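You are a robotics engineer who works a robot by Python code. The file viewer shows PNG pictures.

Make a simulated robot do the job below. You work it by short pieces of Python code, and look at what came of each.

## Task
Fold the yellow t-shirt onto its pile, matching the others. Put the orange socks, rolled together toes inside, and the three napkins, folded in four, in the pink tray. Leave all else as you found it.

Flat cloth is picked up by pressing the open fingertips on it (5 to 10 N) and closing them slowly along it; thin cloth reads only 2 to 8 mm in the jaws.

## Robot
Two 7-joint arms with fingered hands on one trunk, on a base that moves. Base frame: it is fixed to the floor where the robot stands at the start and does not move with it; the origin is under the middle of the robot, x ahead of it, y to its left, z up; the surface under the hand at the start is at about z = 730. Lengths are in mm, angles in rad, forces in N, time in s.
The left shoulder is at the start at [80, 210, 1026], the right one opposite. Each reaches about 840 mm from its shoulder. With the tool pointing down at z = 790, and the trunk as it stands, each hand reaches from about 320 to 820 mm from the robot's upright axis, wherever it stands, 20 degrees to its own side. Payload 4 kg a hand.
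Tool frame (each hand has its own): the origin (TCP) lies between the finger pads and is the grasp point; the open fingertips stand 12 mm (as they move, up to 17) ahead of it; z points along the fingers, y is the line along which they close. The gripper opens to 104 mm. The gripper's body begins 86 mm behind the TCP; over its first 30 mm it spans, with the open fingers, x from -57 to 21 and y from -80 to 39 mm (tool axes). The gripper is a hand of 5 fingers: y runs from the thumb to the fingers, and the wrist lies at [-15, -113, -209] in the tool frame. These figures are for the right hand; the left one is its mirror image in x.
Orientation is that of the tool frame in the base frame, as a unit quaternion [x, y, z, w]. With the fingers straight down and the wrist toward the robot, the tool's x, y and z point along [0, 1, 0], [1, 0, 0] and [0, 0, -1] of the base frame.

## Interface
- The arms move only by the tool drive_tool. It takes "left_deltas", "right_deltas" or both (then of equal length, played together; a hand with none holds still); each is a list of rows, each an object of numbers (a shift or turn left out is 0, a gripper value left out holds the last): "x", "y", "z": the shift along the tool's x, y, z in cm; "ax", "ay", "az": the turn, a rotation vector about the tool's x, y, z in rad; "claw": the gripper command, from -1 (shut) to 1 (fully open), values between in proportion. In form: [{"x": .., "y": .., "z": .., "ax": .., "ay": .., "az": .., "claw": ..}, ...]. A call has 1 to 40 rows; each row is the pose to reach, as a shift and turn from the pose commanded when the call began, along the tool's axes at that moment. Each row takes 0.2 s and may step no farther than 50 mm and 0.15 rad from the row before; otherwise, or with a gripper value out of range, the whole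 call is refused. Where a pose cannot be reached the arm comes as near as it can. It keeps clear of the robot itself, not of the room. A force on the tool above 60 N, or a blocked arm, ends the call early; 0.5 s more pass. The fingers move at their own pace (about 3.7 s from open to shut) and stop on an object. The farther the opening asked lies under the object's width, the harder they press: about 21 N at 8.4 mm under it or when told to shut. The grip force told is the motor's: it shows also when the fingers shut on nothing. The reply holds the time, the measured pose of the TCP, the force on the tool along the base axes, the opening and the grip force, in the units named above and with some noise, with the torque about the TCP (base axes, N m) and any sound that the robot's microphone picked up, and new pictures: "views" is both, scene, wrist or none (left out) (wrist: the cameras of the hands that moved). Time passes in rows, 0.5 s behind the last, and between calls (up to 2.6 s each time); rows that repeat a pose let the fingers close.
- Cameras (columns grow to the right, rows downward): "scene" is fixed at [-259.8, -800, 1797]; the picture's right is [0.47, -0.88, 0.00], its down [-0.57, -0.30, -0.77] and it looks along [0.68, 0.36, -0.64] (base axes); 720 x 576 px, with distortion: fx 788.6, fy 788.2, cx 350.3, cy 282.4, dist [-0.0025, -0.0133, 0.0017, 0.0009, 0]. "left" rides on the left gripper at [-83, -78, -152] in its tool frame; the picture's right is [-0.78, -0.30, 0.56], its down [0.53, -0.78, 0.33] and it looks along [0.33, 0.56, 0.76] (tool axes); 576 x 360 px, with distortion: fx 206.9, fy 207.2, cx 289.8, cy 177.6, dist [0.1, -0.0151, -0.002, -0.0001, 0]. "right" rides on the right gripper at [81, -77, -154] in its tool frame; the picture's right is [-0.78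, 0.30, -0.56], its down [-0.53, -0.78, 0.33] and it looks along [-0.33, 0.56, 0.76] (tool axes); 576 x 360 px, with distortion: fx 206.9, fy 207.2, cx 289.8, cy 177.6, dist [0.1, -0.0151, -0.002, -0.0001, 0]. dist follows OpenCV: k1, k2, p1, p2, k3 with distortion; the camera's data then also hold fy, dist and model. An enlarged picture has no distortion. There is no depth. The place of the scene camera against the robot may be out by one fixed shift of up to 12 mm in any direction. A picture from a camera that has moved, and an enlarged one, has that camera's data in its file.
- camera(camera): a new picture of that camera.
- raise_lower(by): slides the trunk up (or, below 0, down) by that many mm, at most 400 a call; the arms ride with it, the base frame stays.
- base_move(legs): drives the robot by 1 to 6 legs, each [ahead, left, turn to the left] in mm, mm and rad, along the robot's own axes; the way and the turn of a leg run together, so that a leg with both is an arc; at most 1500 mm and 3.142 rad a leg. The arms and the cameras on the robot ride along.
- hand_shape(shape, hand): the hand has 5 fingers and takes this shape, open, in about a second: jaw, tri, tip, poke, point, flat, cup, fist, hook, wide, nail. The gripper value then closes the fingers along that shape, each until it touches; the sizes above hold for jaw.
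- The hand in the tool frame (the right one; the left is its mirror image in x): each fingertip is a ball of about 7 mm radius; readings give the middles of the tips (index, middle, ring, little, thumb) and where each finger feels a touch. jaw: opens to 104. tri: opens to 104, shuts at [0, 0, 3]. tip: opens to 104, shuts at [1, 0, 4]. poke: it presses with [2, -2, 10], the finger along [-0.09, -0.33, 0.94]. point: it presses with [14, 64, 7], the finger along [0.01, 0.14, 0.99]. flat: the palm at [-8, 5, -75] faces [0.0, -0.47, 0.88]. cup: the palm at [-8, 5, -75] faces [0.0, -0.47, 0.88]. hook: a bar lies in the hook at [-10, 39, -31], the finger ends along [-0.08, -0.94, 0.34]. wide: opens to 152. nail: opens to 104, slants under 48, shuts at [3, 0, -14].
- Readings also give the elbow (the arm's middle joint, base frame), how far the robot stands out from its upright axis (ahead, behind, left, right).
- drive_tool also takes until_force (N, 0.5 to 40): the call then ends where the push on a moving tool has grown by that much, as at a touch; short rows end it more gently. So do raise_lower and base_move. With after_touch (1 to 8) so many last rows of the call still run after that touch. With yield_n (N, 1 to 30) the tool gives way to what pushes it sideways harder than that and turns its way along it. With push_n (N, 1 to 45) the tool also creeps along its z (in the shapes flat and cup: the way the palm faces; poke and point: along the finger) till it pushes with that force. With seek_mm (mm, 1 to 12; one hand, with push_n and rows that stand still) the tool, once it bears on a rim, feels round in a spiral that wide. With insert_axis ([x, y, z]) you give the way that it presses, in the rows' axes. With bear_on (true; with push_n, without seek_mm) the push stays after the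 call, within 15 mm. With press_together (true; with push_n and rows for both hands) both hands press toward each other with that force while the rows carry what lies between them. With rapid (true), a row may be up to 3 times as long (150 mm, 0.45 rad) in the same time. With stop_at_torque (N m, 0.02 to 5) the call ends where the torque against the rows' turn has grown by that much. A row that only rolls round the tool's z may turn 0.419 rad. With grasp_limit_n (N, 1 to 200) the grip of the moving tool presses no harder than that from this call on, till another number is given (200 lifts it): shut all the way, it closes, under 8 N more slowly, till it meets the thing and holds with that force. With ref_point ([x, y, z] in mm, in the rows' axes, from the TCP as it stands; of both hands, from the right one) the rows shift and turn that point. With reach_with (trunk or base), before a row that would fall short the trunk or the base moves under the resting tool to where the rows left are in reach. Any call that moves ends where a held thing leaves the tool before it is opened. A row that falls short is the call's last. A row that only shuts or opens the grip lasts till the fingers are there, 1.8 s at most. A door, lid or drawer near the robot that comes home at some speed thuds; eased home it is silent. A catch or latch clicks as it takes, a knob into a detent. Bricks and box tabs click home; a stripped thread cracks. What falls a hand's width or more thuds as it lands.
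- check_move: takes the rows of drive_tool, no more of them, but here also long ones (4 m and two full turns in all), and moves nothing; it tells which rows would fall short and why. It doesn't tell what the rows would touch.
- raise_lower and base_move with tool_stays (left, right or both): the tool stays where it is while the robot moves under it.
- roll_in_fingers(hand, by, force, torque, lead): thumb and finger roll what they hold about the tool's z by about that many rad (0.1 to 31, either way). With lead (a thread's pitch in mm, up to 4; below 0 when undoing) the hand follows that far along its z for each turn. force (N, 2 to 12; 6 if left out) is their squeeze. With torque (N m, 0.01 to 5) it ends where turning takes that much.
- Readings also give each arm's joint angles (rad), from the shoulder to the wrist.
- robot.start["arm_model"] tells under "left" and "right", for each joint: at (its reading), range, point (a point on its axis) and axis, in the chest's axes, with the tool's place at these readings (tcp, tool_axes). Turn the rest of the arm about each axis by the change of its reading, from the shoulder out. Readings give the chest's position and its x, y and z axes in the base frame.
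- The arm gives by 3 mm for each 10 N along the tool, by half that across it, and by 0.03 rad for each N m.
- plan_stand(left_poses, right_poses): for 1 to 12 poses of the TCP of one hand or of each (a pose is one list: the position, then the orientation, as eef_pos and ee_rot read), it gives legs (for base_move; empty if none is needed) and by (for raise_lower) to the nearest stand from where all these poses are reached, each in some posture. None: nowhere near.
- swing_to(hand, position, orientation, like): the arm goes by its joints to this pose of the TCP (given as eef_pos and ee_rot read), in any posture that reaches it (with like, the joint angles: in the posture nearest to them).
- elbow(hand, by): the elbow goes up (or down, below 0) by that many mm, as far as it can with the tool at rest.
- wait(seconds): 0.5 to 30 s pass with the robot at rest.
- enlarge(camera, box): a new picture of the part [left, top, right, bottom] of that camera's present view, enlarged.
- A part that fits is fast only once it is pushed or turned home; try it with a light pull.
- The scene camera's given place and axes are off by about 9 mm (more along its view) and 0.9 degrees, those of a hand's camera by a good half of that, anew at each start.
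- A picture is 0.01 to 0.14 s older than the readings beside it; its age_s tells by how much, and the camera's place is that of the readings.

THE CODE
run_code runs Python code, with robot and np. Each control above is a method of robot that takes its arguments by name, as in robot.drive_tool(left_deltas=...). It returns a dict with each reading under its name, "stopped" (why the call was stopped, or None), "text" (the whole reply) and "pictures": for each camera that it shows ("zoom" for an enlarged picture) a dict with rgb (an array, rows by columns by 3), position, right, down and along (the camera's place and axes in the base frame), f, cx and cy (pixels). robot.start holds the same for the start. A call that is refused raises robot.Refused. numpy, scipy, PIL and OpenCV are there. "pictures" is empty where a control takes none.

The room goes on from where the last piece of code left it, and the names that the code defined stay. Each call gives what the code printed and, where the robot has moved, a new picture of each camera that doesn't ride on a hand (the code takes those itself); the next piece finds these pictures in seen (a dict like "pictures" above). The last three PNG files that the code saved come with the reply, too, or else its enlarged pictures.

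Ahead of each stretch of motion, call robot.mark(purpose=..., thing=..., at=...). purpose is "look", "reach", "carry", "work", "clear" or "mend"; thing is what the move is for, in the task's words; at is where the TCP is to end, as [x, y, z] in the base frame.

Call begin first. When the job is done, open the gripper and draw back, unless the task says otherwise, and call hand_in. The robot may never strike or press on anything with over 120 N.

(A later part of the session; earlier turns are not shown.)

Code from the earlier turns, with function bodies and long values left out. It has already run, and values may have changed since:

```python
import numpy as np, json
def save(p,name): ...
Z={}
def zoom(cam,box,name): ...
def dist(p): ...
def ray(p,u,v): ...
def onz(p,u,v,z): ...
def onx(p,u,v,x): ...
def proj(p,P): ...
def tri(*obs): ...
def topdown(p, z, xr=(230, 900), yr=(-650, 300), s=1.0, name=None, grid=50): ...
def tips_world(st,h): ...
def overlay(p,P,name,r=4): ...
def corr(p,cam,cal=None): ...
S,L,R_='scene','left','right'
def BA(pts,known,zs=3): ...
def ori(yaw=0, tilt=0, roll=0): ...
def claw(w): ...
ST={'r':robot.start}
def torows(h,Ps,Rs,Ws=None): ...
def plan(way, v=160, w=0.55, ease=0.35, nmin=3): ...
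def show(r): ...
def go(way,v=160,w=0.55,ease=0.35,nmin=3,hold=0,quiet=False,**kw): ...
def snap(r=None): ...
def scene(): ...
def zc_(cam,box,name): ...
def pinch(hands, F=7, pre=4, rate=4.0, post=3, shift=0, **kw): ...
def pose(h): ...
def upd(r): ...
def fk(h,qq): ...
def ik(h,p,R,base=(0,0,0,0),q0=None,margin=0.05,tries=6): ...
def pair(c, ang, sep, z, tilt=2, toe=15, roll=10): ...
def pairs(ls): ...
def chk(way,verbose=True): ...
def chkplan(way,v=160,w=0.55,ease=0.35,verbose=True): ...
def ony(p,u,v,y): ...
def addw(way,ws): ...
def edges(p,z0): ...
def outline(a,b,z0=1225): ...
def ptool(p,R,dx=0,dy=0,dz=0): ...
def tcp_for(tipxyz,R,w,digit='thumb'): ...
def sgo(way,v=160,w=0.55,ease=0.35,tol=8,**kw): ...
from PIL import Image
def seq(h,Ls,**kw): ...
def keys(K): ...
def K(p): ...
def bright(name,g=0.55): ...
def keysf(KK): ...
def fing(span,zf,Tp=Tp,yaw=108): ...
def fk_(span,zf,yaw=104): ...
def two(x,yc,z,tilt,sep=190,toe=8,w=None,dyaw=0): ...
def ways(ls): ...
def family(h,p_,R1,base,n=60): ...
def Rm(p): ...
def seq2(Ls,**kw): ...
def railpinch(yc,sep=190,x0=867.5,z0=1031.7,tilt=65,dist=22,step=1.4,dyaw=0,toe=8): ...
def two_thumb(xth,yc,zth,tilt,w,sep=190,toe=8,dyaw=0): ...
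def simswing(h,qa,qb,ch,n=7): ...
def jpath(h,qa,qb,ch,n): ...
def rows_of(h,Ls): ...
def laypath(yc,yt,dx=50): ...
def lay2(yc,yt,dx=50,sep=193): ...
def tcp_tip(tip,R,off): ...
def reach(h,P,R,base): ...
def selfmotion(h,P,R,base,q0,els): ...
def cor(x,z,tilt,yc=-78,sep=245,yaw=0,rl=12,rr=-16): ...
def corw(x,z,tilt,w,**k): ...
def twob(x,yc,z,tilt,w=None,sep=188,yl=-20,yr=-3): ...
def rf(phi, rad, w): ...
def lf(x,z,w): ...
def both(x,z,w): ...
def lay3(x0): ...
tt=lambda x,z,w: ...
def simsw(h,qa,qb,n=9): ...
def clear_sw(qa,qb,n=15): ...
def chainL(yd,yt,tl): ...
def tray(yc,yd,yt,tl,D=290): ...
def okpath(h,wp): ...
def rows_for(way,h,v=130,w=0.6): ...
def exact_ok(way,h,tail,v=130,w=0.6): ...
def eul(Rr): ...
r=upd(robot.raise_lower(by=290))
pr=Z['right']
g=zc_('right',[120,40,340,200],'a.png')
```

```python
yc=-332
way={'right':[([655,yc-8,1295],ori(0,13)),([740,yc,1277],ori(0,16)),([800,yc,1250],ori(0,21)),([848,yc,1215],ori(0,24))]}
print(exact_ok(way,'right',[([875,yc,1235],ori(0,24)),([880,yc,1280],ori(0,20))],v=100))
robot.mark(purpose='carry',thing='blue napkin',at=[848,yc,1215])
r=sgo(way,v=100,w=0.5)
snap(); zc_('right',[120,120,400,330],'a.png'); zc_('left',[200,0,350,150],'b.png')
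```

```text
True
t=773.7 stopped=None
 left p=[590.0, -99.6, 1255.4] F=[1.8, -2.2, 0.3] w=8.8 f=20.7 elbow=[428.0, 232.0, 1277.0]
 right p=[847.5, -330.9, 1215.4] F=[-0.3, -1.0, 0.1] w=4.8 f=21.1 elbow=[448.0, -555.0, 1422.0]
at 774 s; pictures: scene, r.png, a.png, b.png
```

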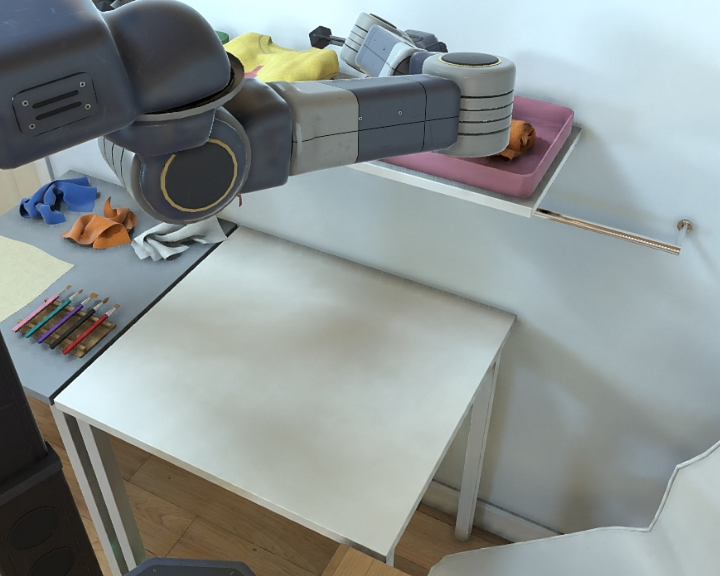

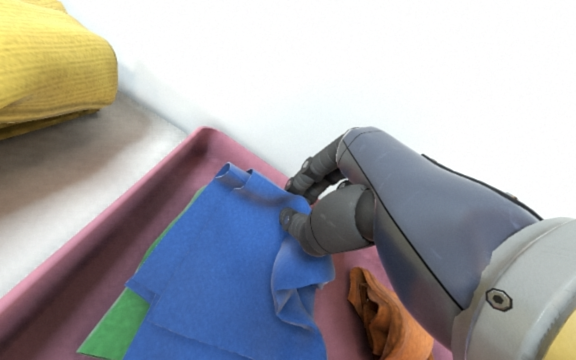

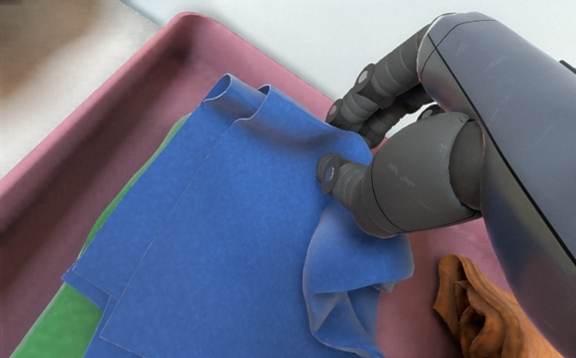

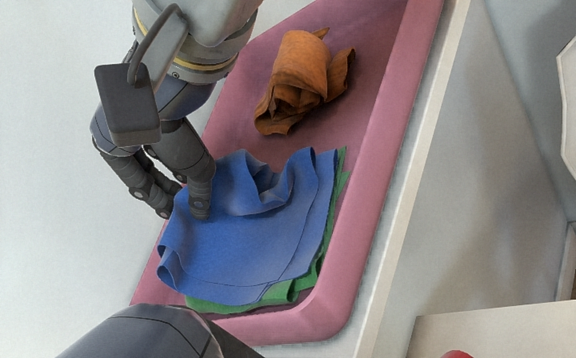

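```python
a=zc_('right',[230,200,390,360],'a.png'); b=zc_('left',[235,50,300,115],'b.png')
bb=zc_('left',[220,30,330,140],'c.png')
im1=topdown(Z['right'],1185,xr=(690,930),yr=(-480,-220),s=2,grid=20); im2=topdown(bb,1185,xr=(690,930),yr=(-480,-220),s=2,grid=20)
Image.fromarray(np.hstack([im1,im2])).save('t.png')
save(a,'a.png'); save(b,'b.png'); Image.fromarray(np.hstack([im1,im2])).save('t.png')
```

```text
at 774 s; pictures: a.png, b.png, t.png
```

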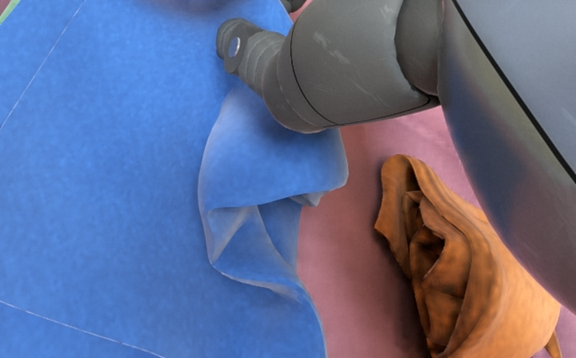

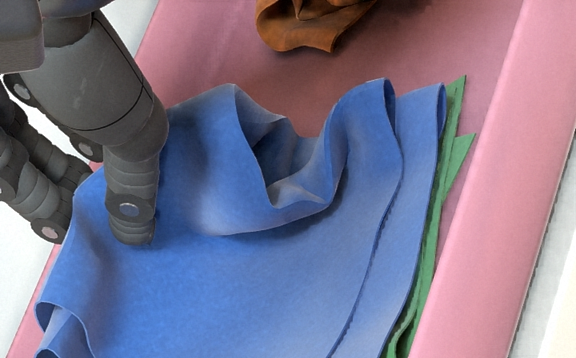

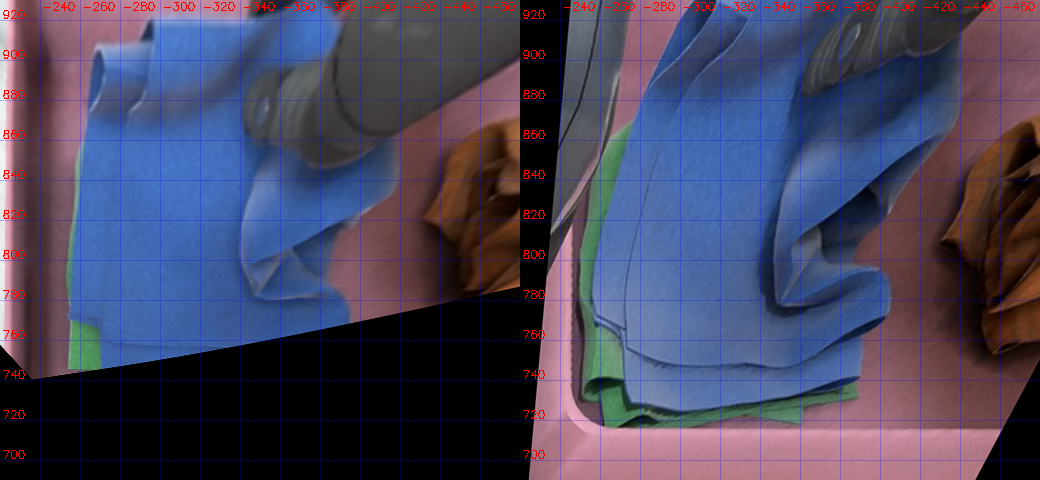

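```python
p0,R0=pose('right'); th=p0+R0.apply([0,-(4.8/2+7.5),2.5]); print(th,eul(R0))
KK=[(0,th,0,24,0.),(5,th+[3,-2,0],4,24,26)]
Ls=keys(KK); print([np.round(l[0]) for l in Ls])
robot.mark(purpose='carry',thing='blue napkin',at=[float(v) for v in Ls[-1][0]])
r=seq('right',Ls)
a=zc_('right',[120,120,420,360],'a.png'); b=zc_('left',[225,40,315,130],'b.png')
```

```text
[ 839.45 -330.93 1209.12] [ 0.2 23.7  0.1]
[array([ 848., -331., 1216.]), array([ 851., -331., 1217.]), array([ 854., -332., 1218.]), array([ 857., -332., 1219.]), array([ 860., -332., 1220.])]
t=775.9 stopped=None
 left p=[590.3, -99.6, 1255.3] F=[2.1, -2.2, 0.5] w=8.8 f=21.3 elbow=[429.0, 232.0, 1276.0]
 right p=[859.6, -332.1, 1220.8] F=[-1.1, -1.4, -0.8] w=24.6 f=0.0 elbow=[449.0, -556.0, 1430.0]
at 776 s; pictures: scene, a.png, b.png
```

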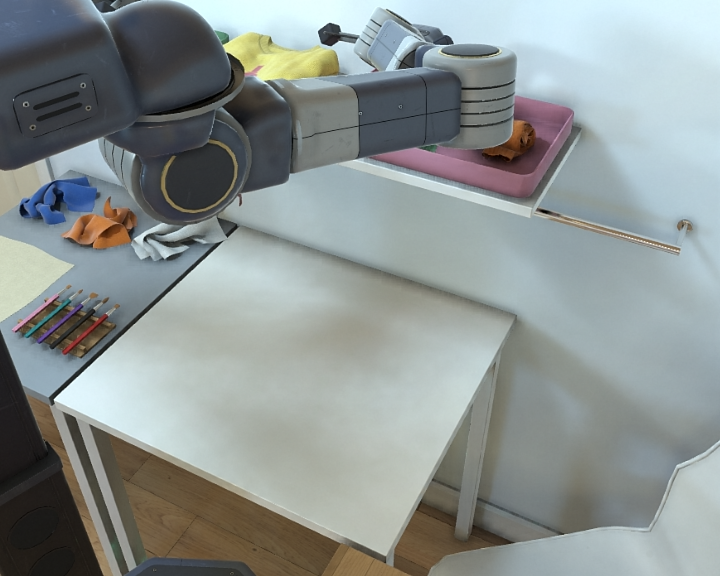

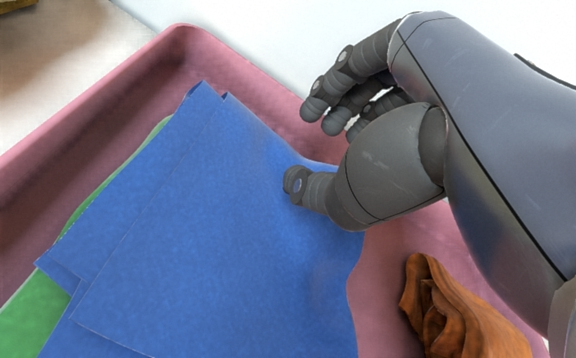

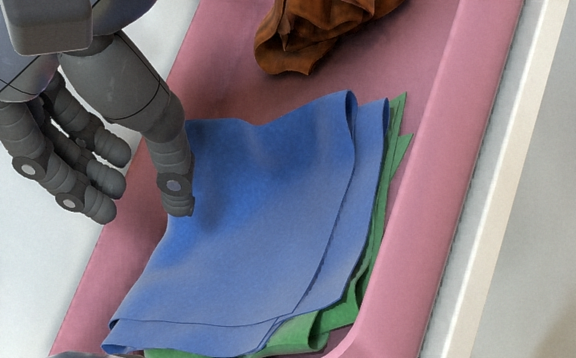

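```python
wa=[([852,-334,1262],ori(4,22),34),([760,-350,1300],ori(4,16,-8),40)]
for wb in ([([630,-350,1285],ori(4,8,-30),40),([592,-300,1190],ori(4,2,-48),40)],
           [([630,-350,1285],ori(10,10,-25),40),([592,-300,1190],ori(20,10,-45),40)],
           [([630,-350,1285],ori(20,15,-15),40),([592,-300,1190],ori(45,30,-25),40)]):
    way={'right':wa+wb}
    Rp=wb[-1][1]
    print(exact_ok(way,'right',[],v=160), exact_ok(way,'right',[([595,-180,1120],Rp)],v=160), exact_ok(way,'right',[([595,-150,1030],Rp)],v=160), exact_ok(way,'right',[([595,-150,1030],Rp),([595,-260,1200],Rp),([595,-365,1500],ori(10,28))],v=160))
```

```text
True True True True
True True True True
True True True True
at 776 s; pictures: scene
```

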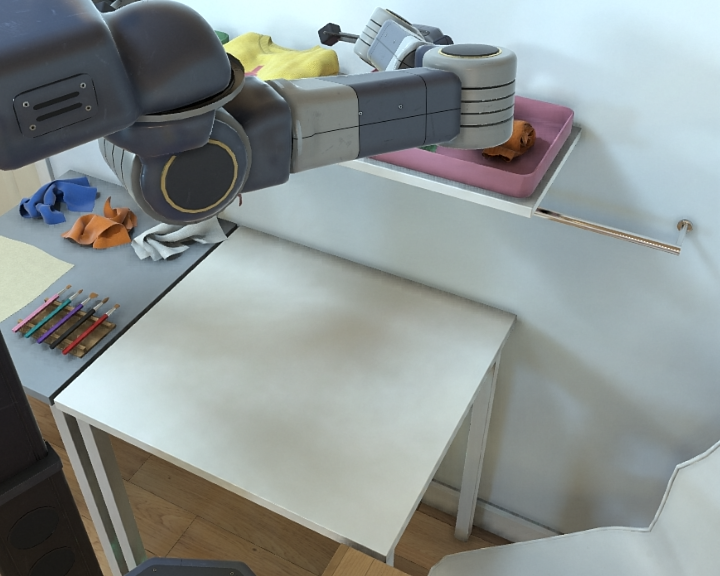

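```python
way={'right':wa+[([630,-350,1285],ori(8,10,-27),40),([590,-295,1190],ori(12,6,-46),40)]}
print(exact_ok(way,'right',[([595,-150,1030],ori(12,6,-46))],v=160))
robot.mark(purpose='reach',thing='red napkin',at=[590,-295,1190])
r=sgo(way,v=160,w=0.6)
snap(); zc_('left',[220,20,330,150],'a.png')
```

```text
True
t=779.2 stopped=None
 left p=[590.2, -100.3, 1255.4] F=[1.2, -1.9, -0.4] w=8.8 f=21.2 elbow=[429.0, 232.0, 1276.0]
 right p=[589.6, -295.0, 1188.8] F=[-1.8, 1.1, 2.5] w=38.7 f=0.1 elbow=[259.0, -661.0, 1340.0]
at 779 s; pictures: scene, l.png, r.png, a.png
```

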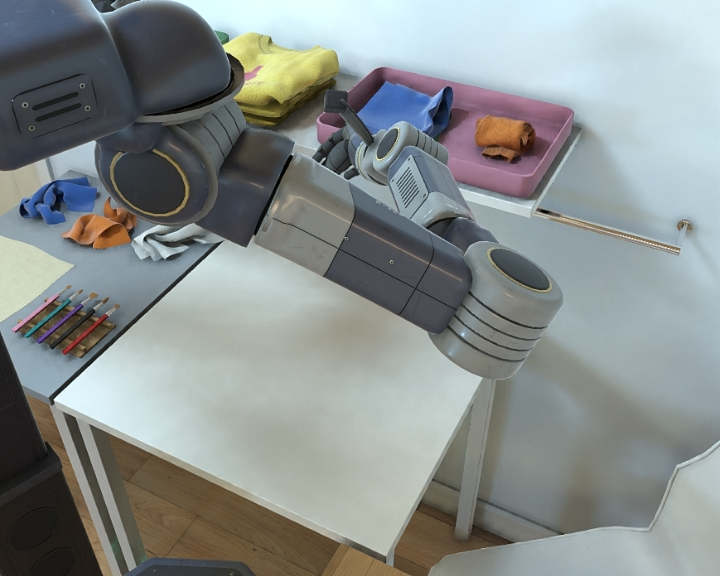

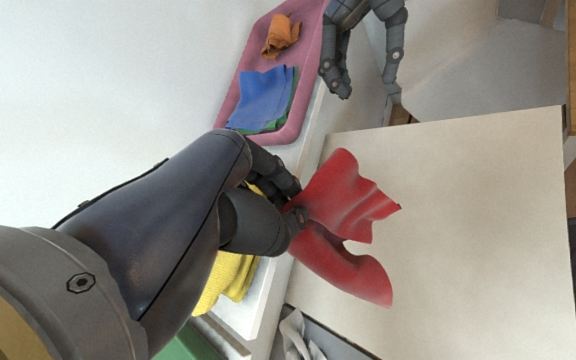

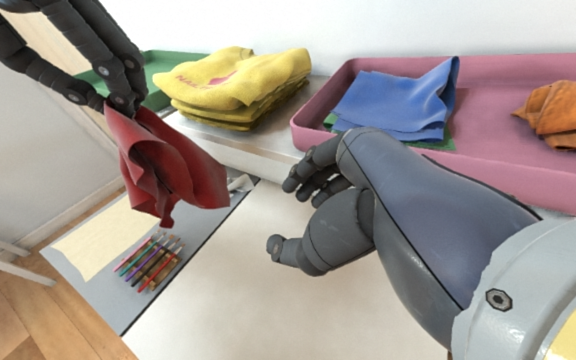

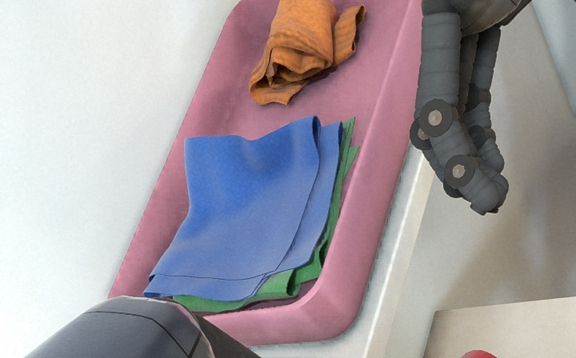

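```python
a=zc_('right',[315,40,475,160],'a.png'); b=zc_('right',[80,80,250,240],'b.png'); bright('b.png',1.4); c=zc_(S,[345,65,475,160],'c.png')
```

```text
at 780 s; pictures: a.png, b.png, c.png
```

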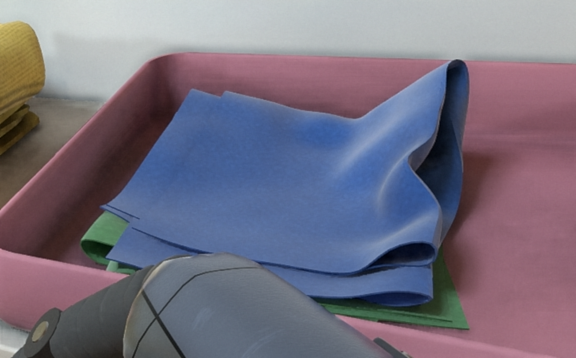

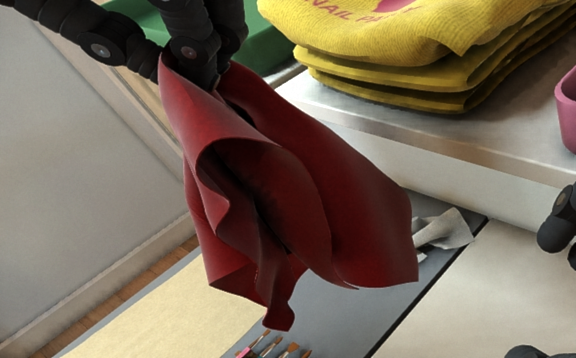

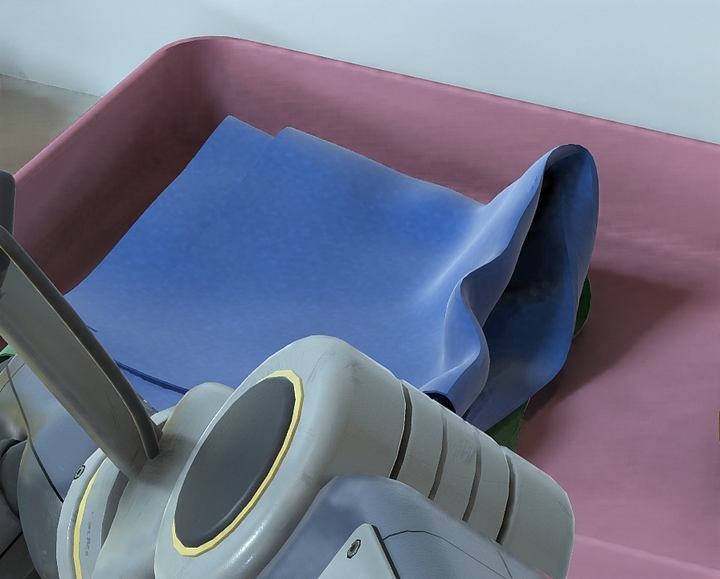

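```python
b=zc_('right',[115,140,235,240],'b.png'); bright('b.png',1.7); a=zc_('left',[270,135,430,315],'a.png'); bright('a.png',1.2)
print(b['rgb'].shape,a['rgb'].shape)
```

```text
(358, 576, 3) (358, 576, 3)
at 780 s; pictures: b.png, a.png
```

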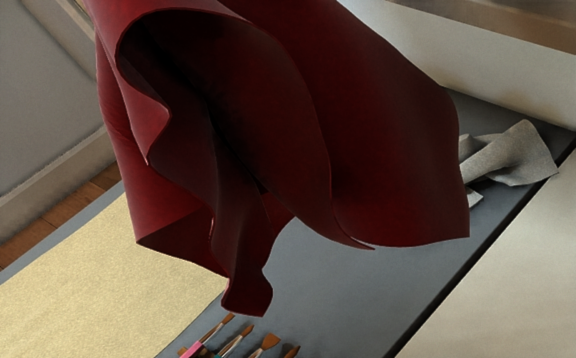

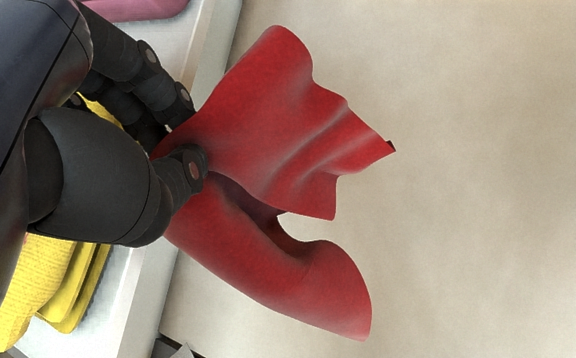

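```python
pa,pb=Z['a.png'],Z['b.png']
A_={'arch':(278,26),'k1':(313,80),'k2':(347,100),'tip':(395,150),'tip2':(388,141),'c':(333,220),'lobe':(365,340),'l2':(330,241)}
B_={'arch':(170,10),'e1':(115,50),'e2':(168,110),'e3':(147,165),'e4':(212,235),'left':(136,243),'low1':(222,308),'low2':(263,317),'A':(374,248),'r':(469,236),'r2':(445,90)}
for ka,va in A_.items():
    for kb,vb in B_.items():
        X,e=tri((pa,*va),(pb,*vb))
        if max(e)<4: print(ka,kb,X,e,round(float(np.linalg.norm(X-pose('left')[0]))))
print(pa['position'],pb['position'])
```

```text
arch arch [ 567.7 -169.9 1247.6] [1.7, 1.7] 74
k1 e2 [ 557.2 -155.4 1219.3] [0.2, 0.2] 74
k1 r [ 595.4 -191.9 1131.6] [2.0, 2.0] 154
k2 e3 [ 544.6 -150.8 1207.2] [0.7, 0.7] 83
tip left [ 528.8 -136.3 1179.9] [2.2, 2.2] 104
tip low1 [ 533.1 -144.8 1146.5] [0.3, 0.3] 131
tip low2 [ 537.5 -148.1 1133.6] [1.3, 1.3] 141
tip2 left [ 530.1 -139.7 1182.6] [0.5, 0.5] 102
tip2 low1 [ 534.5 -148.5 1150.3] [2.2, 2.2] 128
tip2 low2 [ 538.9 -151.9 1137.7] [0.6, 0.6] 138
c e3 [ 553.1  -97.8 1174.2] [1.4, 1.4] 89
lobe left [ 541.5  -42.7 1115.3] [1.0, 1.0] 159
lobe low2 [ 558.7  -31.1 1024.1] [3.3, 3.3] 243
l2 e3 [ 554.8  -87.6 1167.9] [1.4, 1.4] 95
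[ 480.93  -79.85 1402.45] [ 507.43 -367.67 1341.71]
at 780 s; pictures: none, as the robot has not moved
```

```python
Pl=pose('left')[0]; M_=np.array([567.7,-169.9,1247.6])
for nm in ('A','r','r2','left','low1','low2'):
    o_,d_=ray(pb,*B_[nm]); d_=d_/np.linalg.norm(d_)
    print(nm)
    for t in range(240,480,20):
        X=o_+d_*t; print('   ',t,X.round(),round(float(np.linalg.norm(X-Pl))),round(float(np.linalg.norm(X-M_))),proj(pa,X)[0].round())
```

```text
A
    240 [ 563. -204. 1175.] 134 80 [342.  33.]
    260 [ 568. -190. 1161.] 132 89 [337.  64.]
    280 [ 573. -177. 1148.] 133 100 [332.  93.]
    300 [ 577. -163. 1134.] 138 114 [328. 119.]
    320 [ 582. -149. 1120.] 144 130 [324. 144.]
    340 [ 587. -136. 1106.] 154 147 [320. 168.]
    360 [ 591. -122. 1092.] 165 164 [317. 190.]
    380 [ 596. -109. 1078.] 177 182 [314. 211.]
    400 [ 601.  -95. 1064.] 191 201 [310. 230.]
    420 [ 605.  -81. 1051.] 206 219 [308. 249.]
    440 [ 610.  -68. 1037.] 222 238 [305. 266.]
    460 [ 615.  -54. 1023.] 238 257 [302. 283.]
r
    240 [ 582. -221. 1167.] 150 97 [319.  17.]
    260 [ 589. -209. 1153.] 150 105 [314.  44.]
    280 [ 595. -197. 1138.] 152 116 [309.  70.]
    300 [ 601. -184. 1123.] 157 129 [304.  93.]
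    320 [ 607. -172. 1109.] 164 144 [300. 115.]
    340 [ 614. -160. 1094.] 173 160 [296. 136.]
    360 [ 620. -148. 1080.] 184 177 [292. 155.]
    380 [ 626. -136. 1065.] 197 195 [289. 173.]
    400 [ 632. -123. 1051.] 210 212 [286. 189.]
    420 [ 638. -111. 1036.] 225 231 [283. 205.]
    440 [ 645.  -99. 1022.] 240 249 [280. 220.]
    460 [ 651.  -87. 1007.] 256 268 [277. 234.]
r2
    240 [ 608. -203. 1199.] 119 71 [256.  19.]
    260 [ 617. -189. 1187.] 115 80 [247.  48.]
    280 [ 625. -176. 1175.] 115 92 [240.  75.]
    300 [ 633. -162. 1163.] 119 107 [232. 100.]
    320 [ 642. -148. 1152.] 125 123 [226. 123.]
    340 [ 650. -134. 1140.] 135 140 [219. 145.]
    360 [ 659. -121. 1128.] 146 158 [214. 165.]
    380 [ 667. -107. 1116.] 159 176 [208. 185.]
    400 [ 675.  -93. 1104.] 174 195 [203. 202.]
    420 [ 684.  -80. 1092.] 189 214 [198. 219.]
    440 [ 692.  -66. 1080.] 206 233 [193. 235.]
    460 [ 701.  -52. 1068.] 222 252 [189. 251.]
left
    240 [ 527. -171. 1205.] 108 59 [392.  62.]
    260 [ 529. -155. 1194.] 103 68 [389. 103.]
    280 [ 531. -139. 1182.] 102 81 [385. 143.]
    300 [ 532. -122. 1171.] 105 97 [382. 180.]
    320 [ 534. -106. 1159.] 111 114 [379. 216.]
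    340 [ 536.  -90. 1148.] 121 132 [376. 250.]
    360 [ 537.  -73. 1137.] 133 150 [374. 283.]
    380 [ 539.  -57. 1125.] 147 169 [371. 315.]
    400 [ 541.  -41. 1114.] 161 188 [369. 345.]
    420 [ 542.  -24. 1102.] 177 207 [366. 374.]
    440 [ 544.   -8. 1091.] 194 227 [364. 402.]
    460 [ 546.    8. 1079.] 211 246 [362. 428.]
low1
    240 [ 528. -188. 1184.] 129 77 [403.  50.]
    260 [ 530. -173. 1171.] 127 86 [401.  87.]
    280 [ 531. -158. 1158.] 128 98 [398. 122.]
    300 [ 533. -143. 1145.] 132 112 [396. 154.]
    320 [ 535. -128. 1132.] 138 128 [394. 185.]
    340 [ 536. -113. 1119.] 148 145 [392. 215.]
    360 [ 538.  -98. 1105.] 159 162 [390. 243.]
    380 [ 540.  -83. 1092.] 172 180 [388. 269.]
    400 [ 542.  -68. 1079.] 186 199 [386. 294.]
    420 [ 543.  -53. 1066.] 201 217 [385. 318.]
    440 [ 545.  -38. 1053.] 217 236 [383. 341.]
    460 [ 547.  -23. 1040.] 233 255 [382. 363.]
low2
    240 [ 532. -194. 1178.] 135 82 [398.  45.]
    260 [ 534. -180. 1164.] 133 91 [395.  80.]
    280 [ 536. -165. 1150.] 135 102 [393. 112.]
    300 [ 538. -151. 1137.] 139 116 [390. 143.]
    320 [ 540. -136. 1123.] 146 132 [388. 172.]
    340 [ 543. -122. 1109.] 155 149 [386. 200.]
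    360 [ 545. -108. 1096.] 166 166 [384. 226.]
    380 [ 547.  -93. 1082.] 179 184 [382. 251.]
    400 [ 549.  -79. 1068.] 193 202 [380. 274.]
    420 [ 551.  -64. 1055.] 208 221 [379. 296.]
    440 [ 553.  -50. 1041.] 224 240 [377. 317.]
    460 [ 555.  -35. 1027.] 240 259 [375. 337.]
at 780 s; pictures: none, as the robot has not moved
```

```python
PB0=pb; PR0=Z['right']
robot.mark(purpose='reach',thing='red napkin',at=[588,-245,1095])
r=sgo({'right':[([588,-245,1095],ori(12,6,-52),40)]},v=110)
snap()
pts=proj(Z['right'],np.array([[590,-100,1255],[580,-150,1120],[640,-108,1030],[550,-45,1037],[538,-150,1137]])); print(pts.round())
b=zc_('right',[40,20,300,220],'b.png'); bright('b.png',1.5)
```

```text
t=781.6 stopped=None
 left p=[590.1, -100.1, 1255.4] F=[1.5, -2.0, -0.5] w=8.8 f=20.9 elbow=[430.0, 232.0, 1276.0]
 right p=[587.6, -244.9, 1095.1] F=[-1.5, 1.2, 2.6] w=38.7 f=0.1 elbow=[254.0, -607.0, 1254.0]
[[ 44.   3.]
 [199. 177.]
 [241. 186.]
 [167. 217.]
 [150. 197.]]
at 782 s; pictures: scene, l.png, r.png, b.png
```

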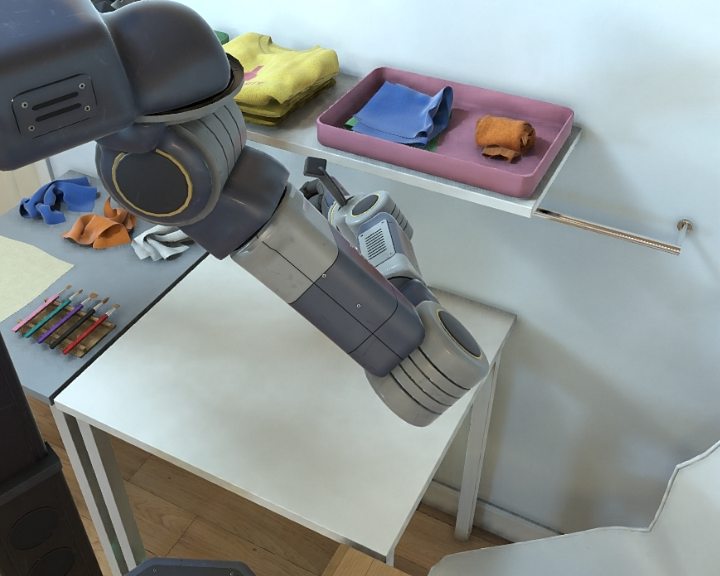

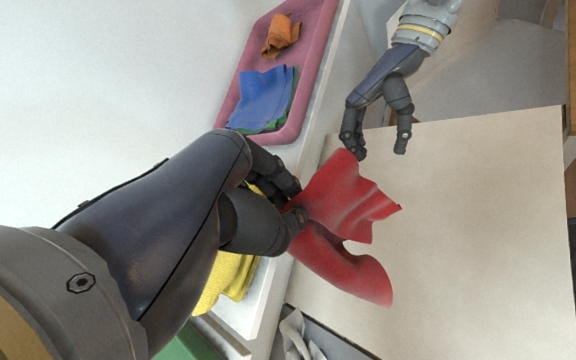

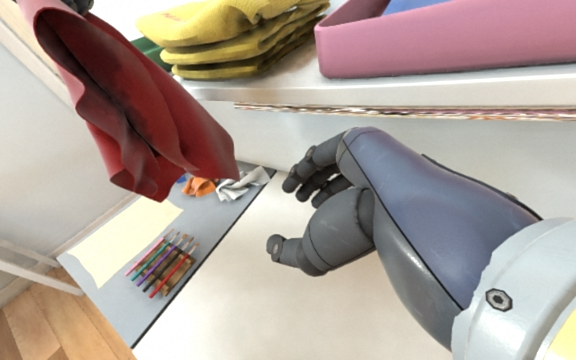

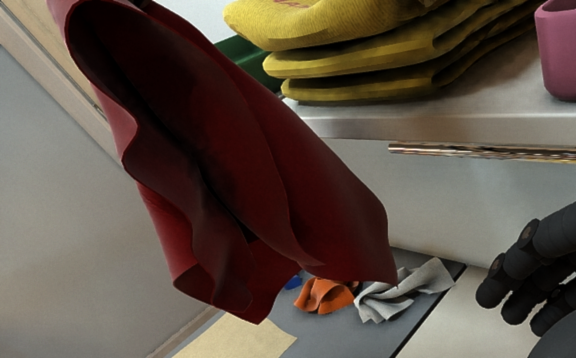

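```python
b=zc_('right',[100,110,250,210],'b.png'); bright('b.png',1.8)
```

```text
at 782 s; pictures: b.png
```

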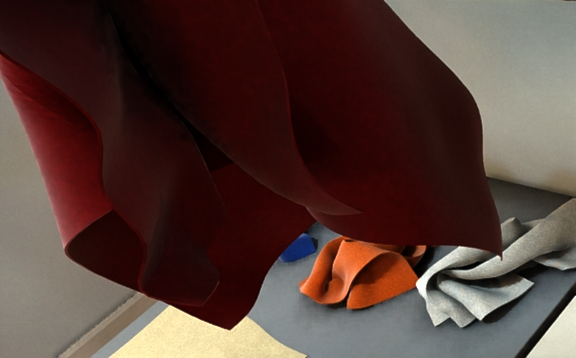

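```python
PB1=Z['b.png']
for nm,u0,u1 in (('A',(374,248),(361,212)),('r',(469,236),(501,259)),('left',(136,243),(65,250)),('B',(263,317),(203,305)),('B2',(222,308),(140,290)),('D?',(263,317),(229,329)),('r2',(458,125),(482,125))):
    X,e=tri((PB0,*u0),(PB1,*u1)); print(nm,X,e,round(float(np.linalg.norm(X-Pl))),proj(pa,X)[0].round())
```

```text
A [ 576.8 -167.5 1137.6] [0.9, 0.9] 136 [328. 111.]
r [ 632.2 -122.6 1050.1] [0.4, 0.4] 211 [286. 190.]
left [ 538.6  -64.7 1130.4] [0.3, 0.3] 140 [372. 300.]
B [ 538.9 -152.8 1138.2] [0.8, 0.8] 138 [389. 139.]
B2 [ 533.4 -145.5 1147. ] [0.7, 0.7] 130 [395. 149.]
D? [ 543.4 -124.2 1111. ] [1.2, 1.2] 154 [384. 196.]
r2 [ 671.8  -95.  1082.7] [0.2, 0.2] 191 [220. 206.]
at 782 s; pictures: none, as the robot has not moved
```

```python
def match_curve(p0,c0,p1,c1,n=60):
    c1=np.array(c1,float); s=np.r_[0,np.cumsum(np.linalg.norm(np.diff(c1,axis=0),axis=1))]; ss=np.linspace(0,s[-1],n)
    C1=np.stack([np.interp(ss,s,c1[:,0]),np.interp(ss,s,c1[:,1])],1)
    for u in c0:
        es=[tri((p0,*u),(p1,*v)) for v in C1]; k=int(np.argmin([e[1][0] for e in es])); print('  ',u,C1[k].round(),es[k])
print('edge1'); match_curve(PB0,[(350,236),(335,215),(330,175),(318,125),(295,70)],PB1,[(361,212),(335,203),(312,180),(296,145),(286,75),(262,0)])
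print('edge2'); match_curve(PB0,[(345,243),(320,233),(295,217),(265,192)],PB1,[(361,212),(330,213),(305,206),(275,192),(240,168),(190,120),(130,60)])
for u in [(361,212),(335,203),(312,180),(296,145),(286,75),(262,0)]: print(ony(PB1,*u,-168).round())
print(ST['r']['right_fingertips'])
```

```text
edge1
   (350, 236) [313. 181.] (array([ 570.7, -171.9, 1154.5]), [0.3, 0.3])
   (335, 215) [313. 181.] (array([ 581.2, -142.2, 1138.6]), [1.0, 1.0])
   (330, 175) [293. 126.] (array([ 588.2, -139.1, 1151.9]), [0.1, 0.1])
   (318, 125) [287.  84.] (array([ 607. , -107.5, 1148.4]), [0.1, 0.1])
   (295, 70) [286.  76.] (array([ 651.2,   -8.9, 1110.7]), [0.1, 0.1])
edge2
   (345, 243) [313. 208.] (array([ 571.6, -159.3, 1141.9]), [0.1, 0.1])
   (320, 233) [277. 193.] (array([ 569. , -153.2, 1147.8]), [0.1, 0.1])
   (295, 217) [234. 162.] (array([ 566. , -152.7, 1160.2]), [0.0, 0.0])
   (265, 192) [171. 101.] (array([ 561.9, -159.8, 1181.4]), [0.0, 0.0])
[ 578. -168. 1138.]
[ 574. -168. 1144.]
[ 572. -168. 1153.]
[ 574. -168. 1162.]
[ 582. -168. 1175.]
[ 587. -168. 1191.]
[[6.4, 27.5, 3.9], [-11.2, 26.0, 3.8], [-28.4, 27.7, 0.4], [-43.4, 28.5, -11.8], [0.2, -28.0, 3.5]]
at 782 s; pictures: none, as the robot has not moved
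```

```python
A3=np.array([576.8,-167.5,1137.6])
for d in ([0,1,0],[0.2,1,0],[-0.2,1,0.2],[-0.2,1,-0.2],[0,0,1],[-0.2,0,1]):
    d=np.array(d)/np.linalg.norm(d)
    print(d.round(2),[ (proj(PB0,A3+d*t)[0].round().tolist(),proj(PB1,A3+d*t)[0].round().tolist()) for t in (15,30,50)])
print(PB0['position'],PB1['position'])
b=zc_('right',[140,135,210,185],'b.png'); bright('b.png',2.2)
```

```text
[0. 1. 0.] [([349.0, 233.0], [322.0, 203.0]), ([322.0, 220.0], [289.0, 193.0]), ([288.0, 203.0], [248.0, 180.0])]
[0.2  0.98 0.  ] [([355.0, 228.0], [331.0, 195.0]), ([335.0, 209.0], [306.0, 179.0]), ([309.0, 186.0], [277.0, 159.0])]
[-0.19  0.96  0.19] [([340.0, 235.0], [308.0, 202.0]), ([304.0, 223.0], [261.0, 191.0]), ([258.0, 207.0], [201.0, 177.0])]
[-0.19  0.96 -0.19] [([347.0, 244.0], [321.0, 218.0]), ([320.0, 242.0], [287.0, 223.0]), ([284.0, 238.0], [246.0, 228.0])]
[0. 0. 1.] [([358.0, 221.0], [324.0, 168.0]), ([338.0, 194.0], [288.0, 117.0]), ([308.0, 153.0], [231.0, 38.0])]
[-0.2   0.    0.98] [([352.0, 228.0], [316.0, 177.0]), ([325.0, 208.0], [269.0, 135.0]), ([285.0, 177.0], [194.0, 69.0])]
[ 507.43 -367.67 1341.71] [ 509.95 -332.79 1241.89]
at 782 s; pictures: b.png
```

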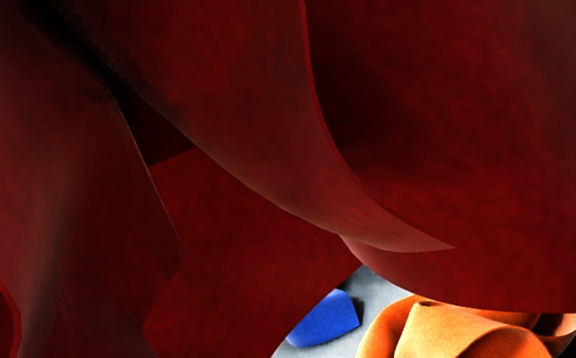

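```python
Rg=ori(3,0,-52); tc=np.array([577.5,-155.5,1154])
way={'right':[([580,-205,1148],ori(6,2,-52),28),(tc,Rg,25)]}
robot.mark(purpose='reach',thing='red napkin',at=list(tc))
r=sgo(way,v=80)
snap(); zc_('right',[180,110,360,290],'b.png'); bright('b.png',1.7); zc_('left',[290,120,420,240],'a.png'); bright('a.png',1.3)
```

```text
t=784.1 stopped=None
 left p=[590.2, -99.9, 1255.4] F=[-0.2, -1.5, -1.5] w=8.8 f=20.9 elbow=[430.0, 231.0, 1276.0]
 right p=[577.4, -155.4, 1154.6] F=[-3.1, 1.7, 3.0] w=25.5 f=0.1 elbow=[285.0, -569.0, 1229.0]
at 785 s; pictures: scene, r.png, b.png, a.png
```

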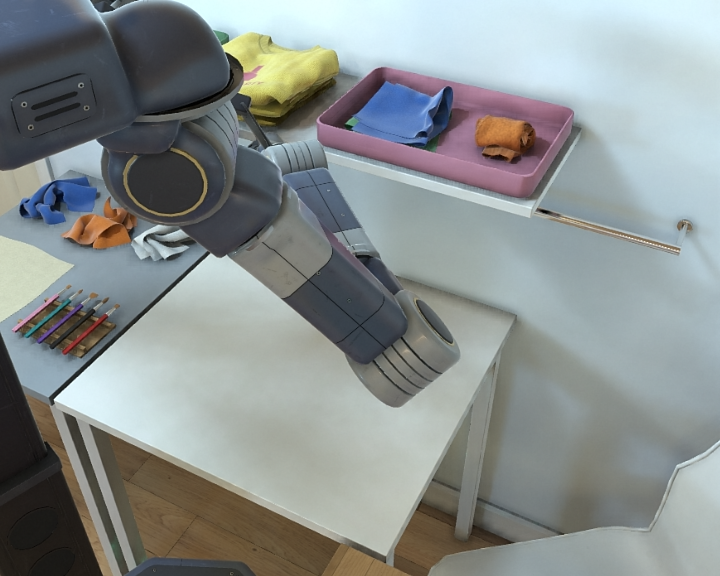

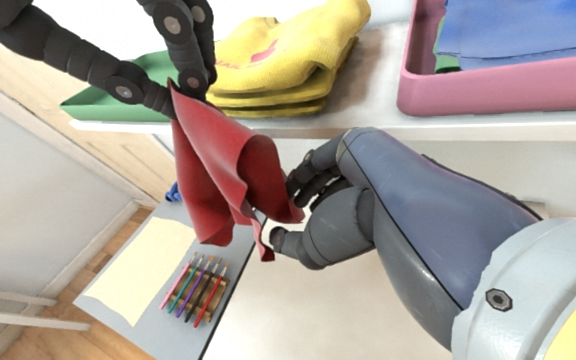

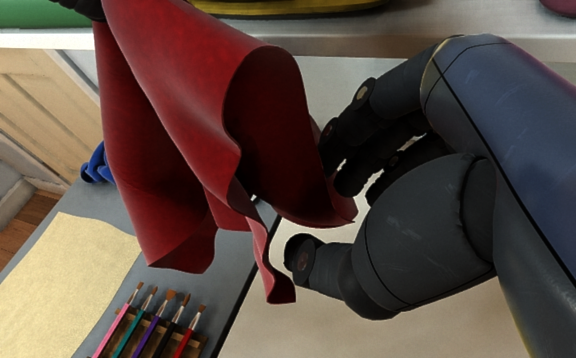

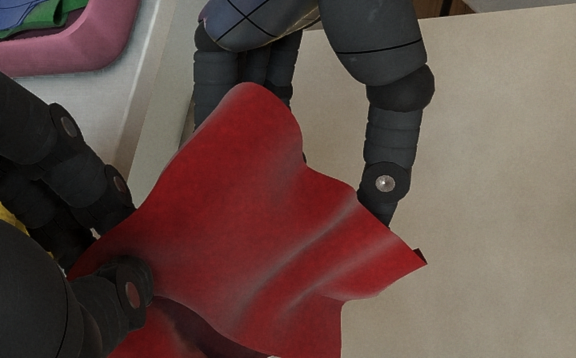

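```python
b=zc_('right',[250,170,330,250],'b.png'); bright('b.png',2.0)
p_,R1=pose('right')
print(proj(b,A3).round(), proj(b,np.array([632.2,-122.6,1050.1])).round(), proj(b,np.array([p_+R1.apply(t) for t in ([0,0,3],[6,0,4],[-11,0,4])])).round())
print(R1.inv().apply(A3-p_).round(1))
```

```text
[[351. 248.]] [[333. 193.]] [[269. 196.]
 [242. 183.]
 [308. 222.]]
[-20.8  -1.4   0.9]
at 786 s; pictures: b.png
```

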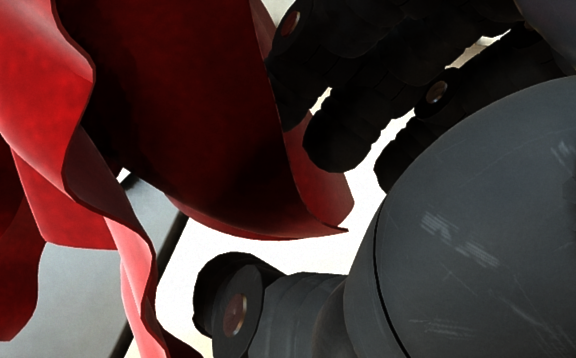

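```python
robot.mark(purpose='mend',thing='red napkin',at=list(tc))
r=seq('right',[(tc+[0,1.5,0],Rg,w_) for w_ in (19,13,7,2,0,0)])
print(r['right_fingertips'],[l for l in r['text'].split('\n') if 'right_finger' in l])
snap(); zc_('right',[220,150,350,270],'b.png'); bright('b.png',1.9)
```

```text
t=788.2 stopped=None
 left p=[590.1, -99.8, 1255.4] F=[0.1, -1.6, -1.4] w=8.8 f=20.2 elbow=[430.0, 231.0, 1276.0]
 right p=[577.4, -154.4, 1153.6] F=[-3.0, 0.5, 2.0] w=3.7 f=20.9 elbow=[286.0, -566.0, 1227.0]
[[4.9, 9.3, 4.8], [-11.6, 7.1, 3.3], [-28.2, 6.0, -0.1], [-42.4, 6.6, -11.9], [0.1, 1.6, -1.6]] ['right_finger_force: 20.9', 'right_fingertips: [[4.9, 9.3, 4.8], [-11.6, 7.1, 3.3], [-28.2, 6.0, -0.1], [-42.4, 6.6, -11.9], [0.1, 1.6, -1.6]]']
at 788 s; pictures: scene, l.png, r.png, b.png
```

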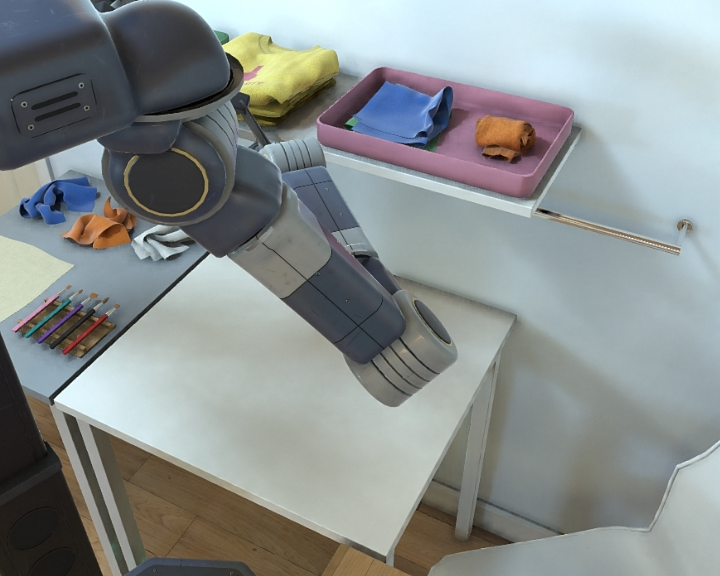

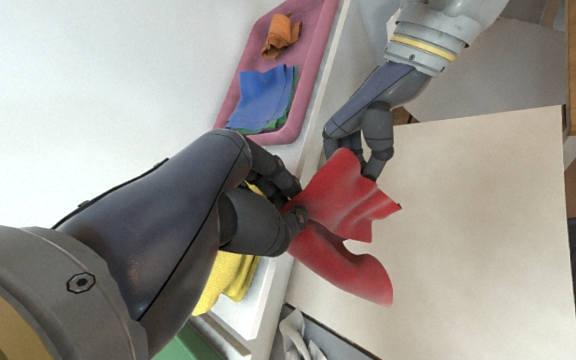

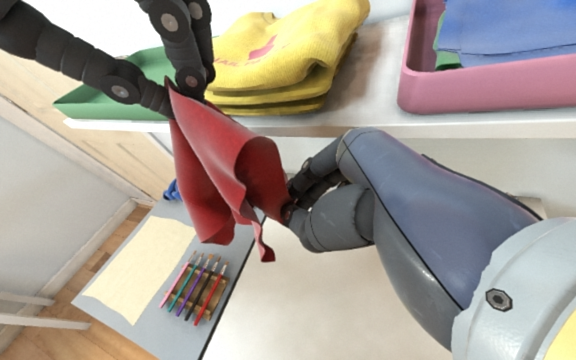

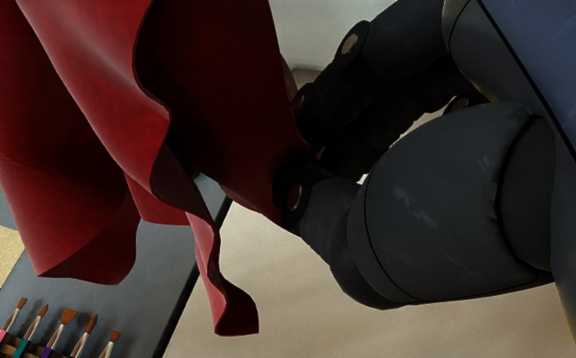

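```python
print(ST['r']['left_fingertips'])
way={'right':[([580,-205,1205],ori(4,4,-44))]}
robot.mark(purpose='mend',thing='red napkin',at=[580,-205,1205])
r=sgo(way,v=90)
print(r['right_fingertips'])
snap()
```

```text
[[-5.4, 13.2, 3.0], [10.8, 12.3, 3.7], [27.7, 9.8, -0.3], [43.0, 10.4, -12.0], [-1.0, -1.4, -0.1]]
t=789.9 stopped=None
 left p=[590.2, -100.0, 1255.4] F=[0.3, -1.3, -1.9] w=8.8 f=21.1 elbow=[430.0, 232.0, 1276.0]
 right p=[580.0, -205.3, 1205.0] F=[-0.7, 1.5, 1.5] w=3.3 f=20.9 elbow=[294.0, -607.0, 1269.0]
[[6.9, 10.1, 3.8], [-11.0, 6.3, 3.1], [-27.9, 4.0, -0.5], [-43.2, 5.8, -11.9], [1.3, 1.2, -0.9]]
at 790 s; pictures: scene, l.png, r.png
```

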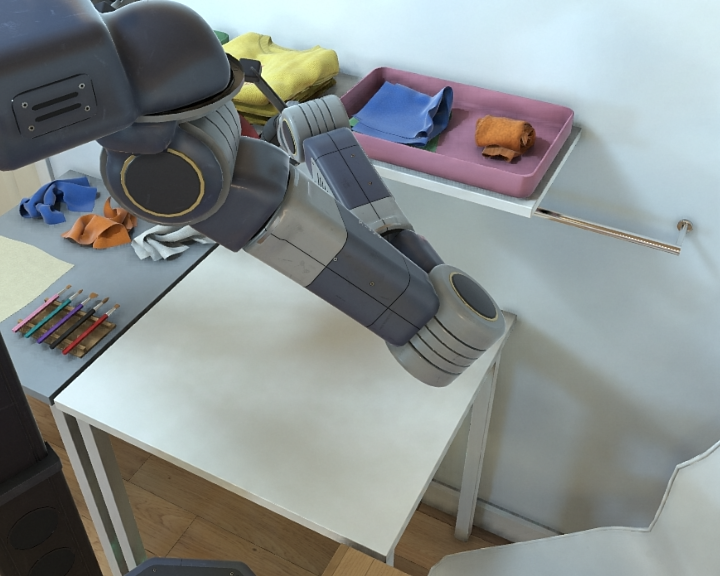

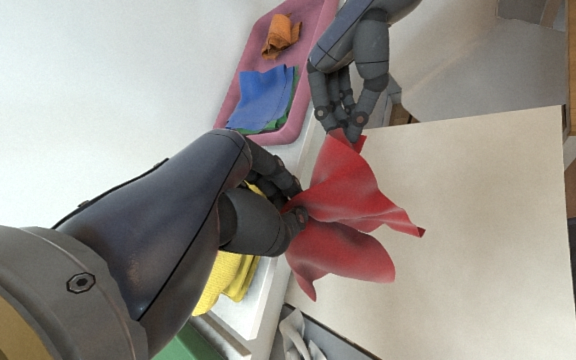

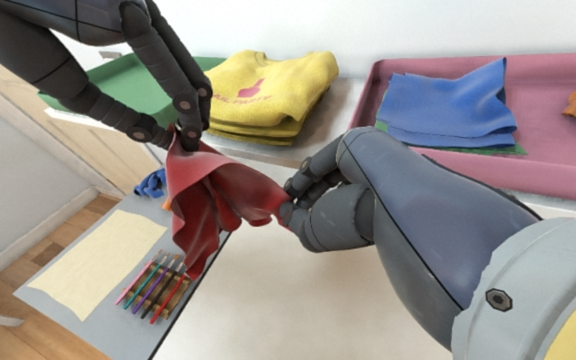

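```python
wayR=[([582,-215,1225],ori(4,6,-40)),([590,-265,1330],ori(7,18,-18)),([595,-300,1435],ori(10,26,0))]
for wl in ([([590,-98,1257],ori(-52,4),22),([596,-100,1240],ori(-35,5,20),34),([600,-135,1205],ori(-14,2,46),36)],
           [([590,-98,1257],ori(-52,4),22),([596,-100,1240],ori(-40,5,20),34),([600,-135,1205],ori(-25,5,46),36)]):
    way={'right':wayR,'left':wl}
    tl=[([604,-255,1185],ori(-4,-6,52)),([602,-150,1230],ori(-5,12,35)),([602,-20,1290],ori(-6,30,18)),(cor(606,1300,44,-88)['left'])]
    tr=[([600,-260,1380],ori(8,30,-8)),cor(606,1300,44,-88)['right']]
    print(exact_ok(way,'left',[]),exact_ok(way,'left',tl[:1]),exact_ok(way,'left',tl),exact_ok(way,'right',tr))
```

```text
True True False True
True True False True
at 792 s; pictures: scene
```

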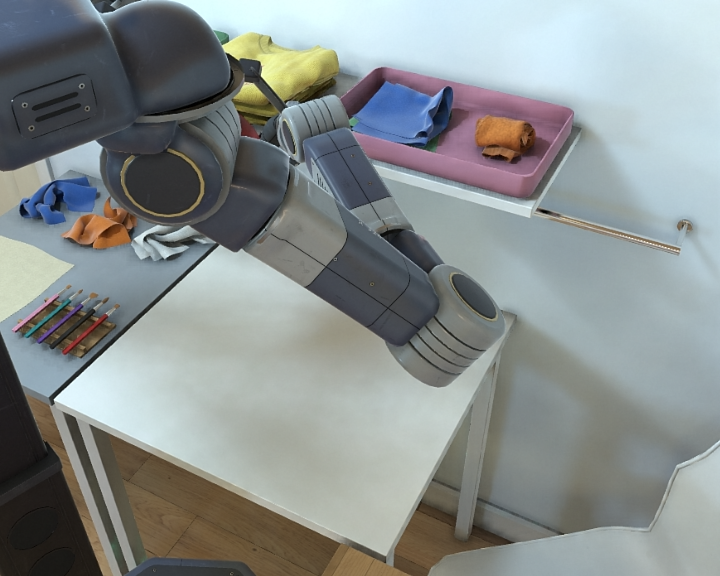

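```python
def up(pz,D): return (np.array(pz[0],float)+[0,0,D],pz[1])
def sfold(yc,D=290,x0=0):
    return [{h:up(c[h],D) for h in c} for c in [cor(606,1010,40,yc),cor(700+x0,943,38,yc),cor(801+x0,842,36,yc),cor(718+x0,822,31,yc),cor(648+x0,749,23,yc,rl=6,rr=-8),cor(614+x0,752,12,yc,rl=0,rr=0)]]
wl=[([590,-98,1257],ori(-52,4),22),([596,-100,1240],ori(-35,5,20),34),([600,-135,1205],ori(-14,2,46),36)]
way={'right':wayR,'left':wl}
for yc_ in (-150,-200,-250,-290):
    sf=sfold(yc_)
    tl=[([604,-255,1185],ori(-4,-6,52)),([602,(-255+yc_+122)/2,1240],ori(-5,18,32))]+[s['left'] for s in sf]
    tr=[([600,(-300+yc_-122)/2,1380],ori(8,32,-8))]+[s['right'] for s in sf]
    tl2=tl+[([640,yc_+90,800+290],ori(-40,8)),([705,yc_,775+290],ori(-90,0)),([705,yc_,743+290],ori(-90,0))]
    print(yc_,exact_ok(way,'left',tl),exact_ok(way,'left',tl2),exact_ok(way,'right',tr))
```

```text
-150 False False True
-200 False False True
-250 False False True
-290 False False True
at 792 s; pictures: scene
```

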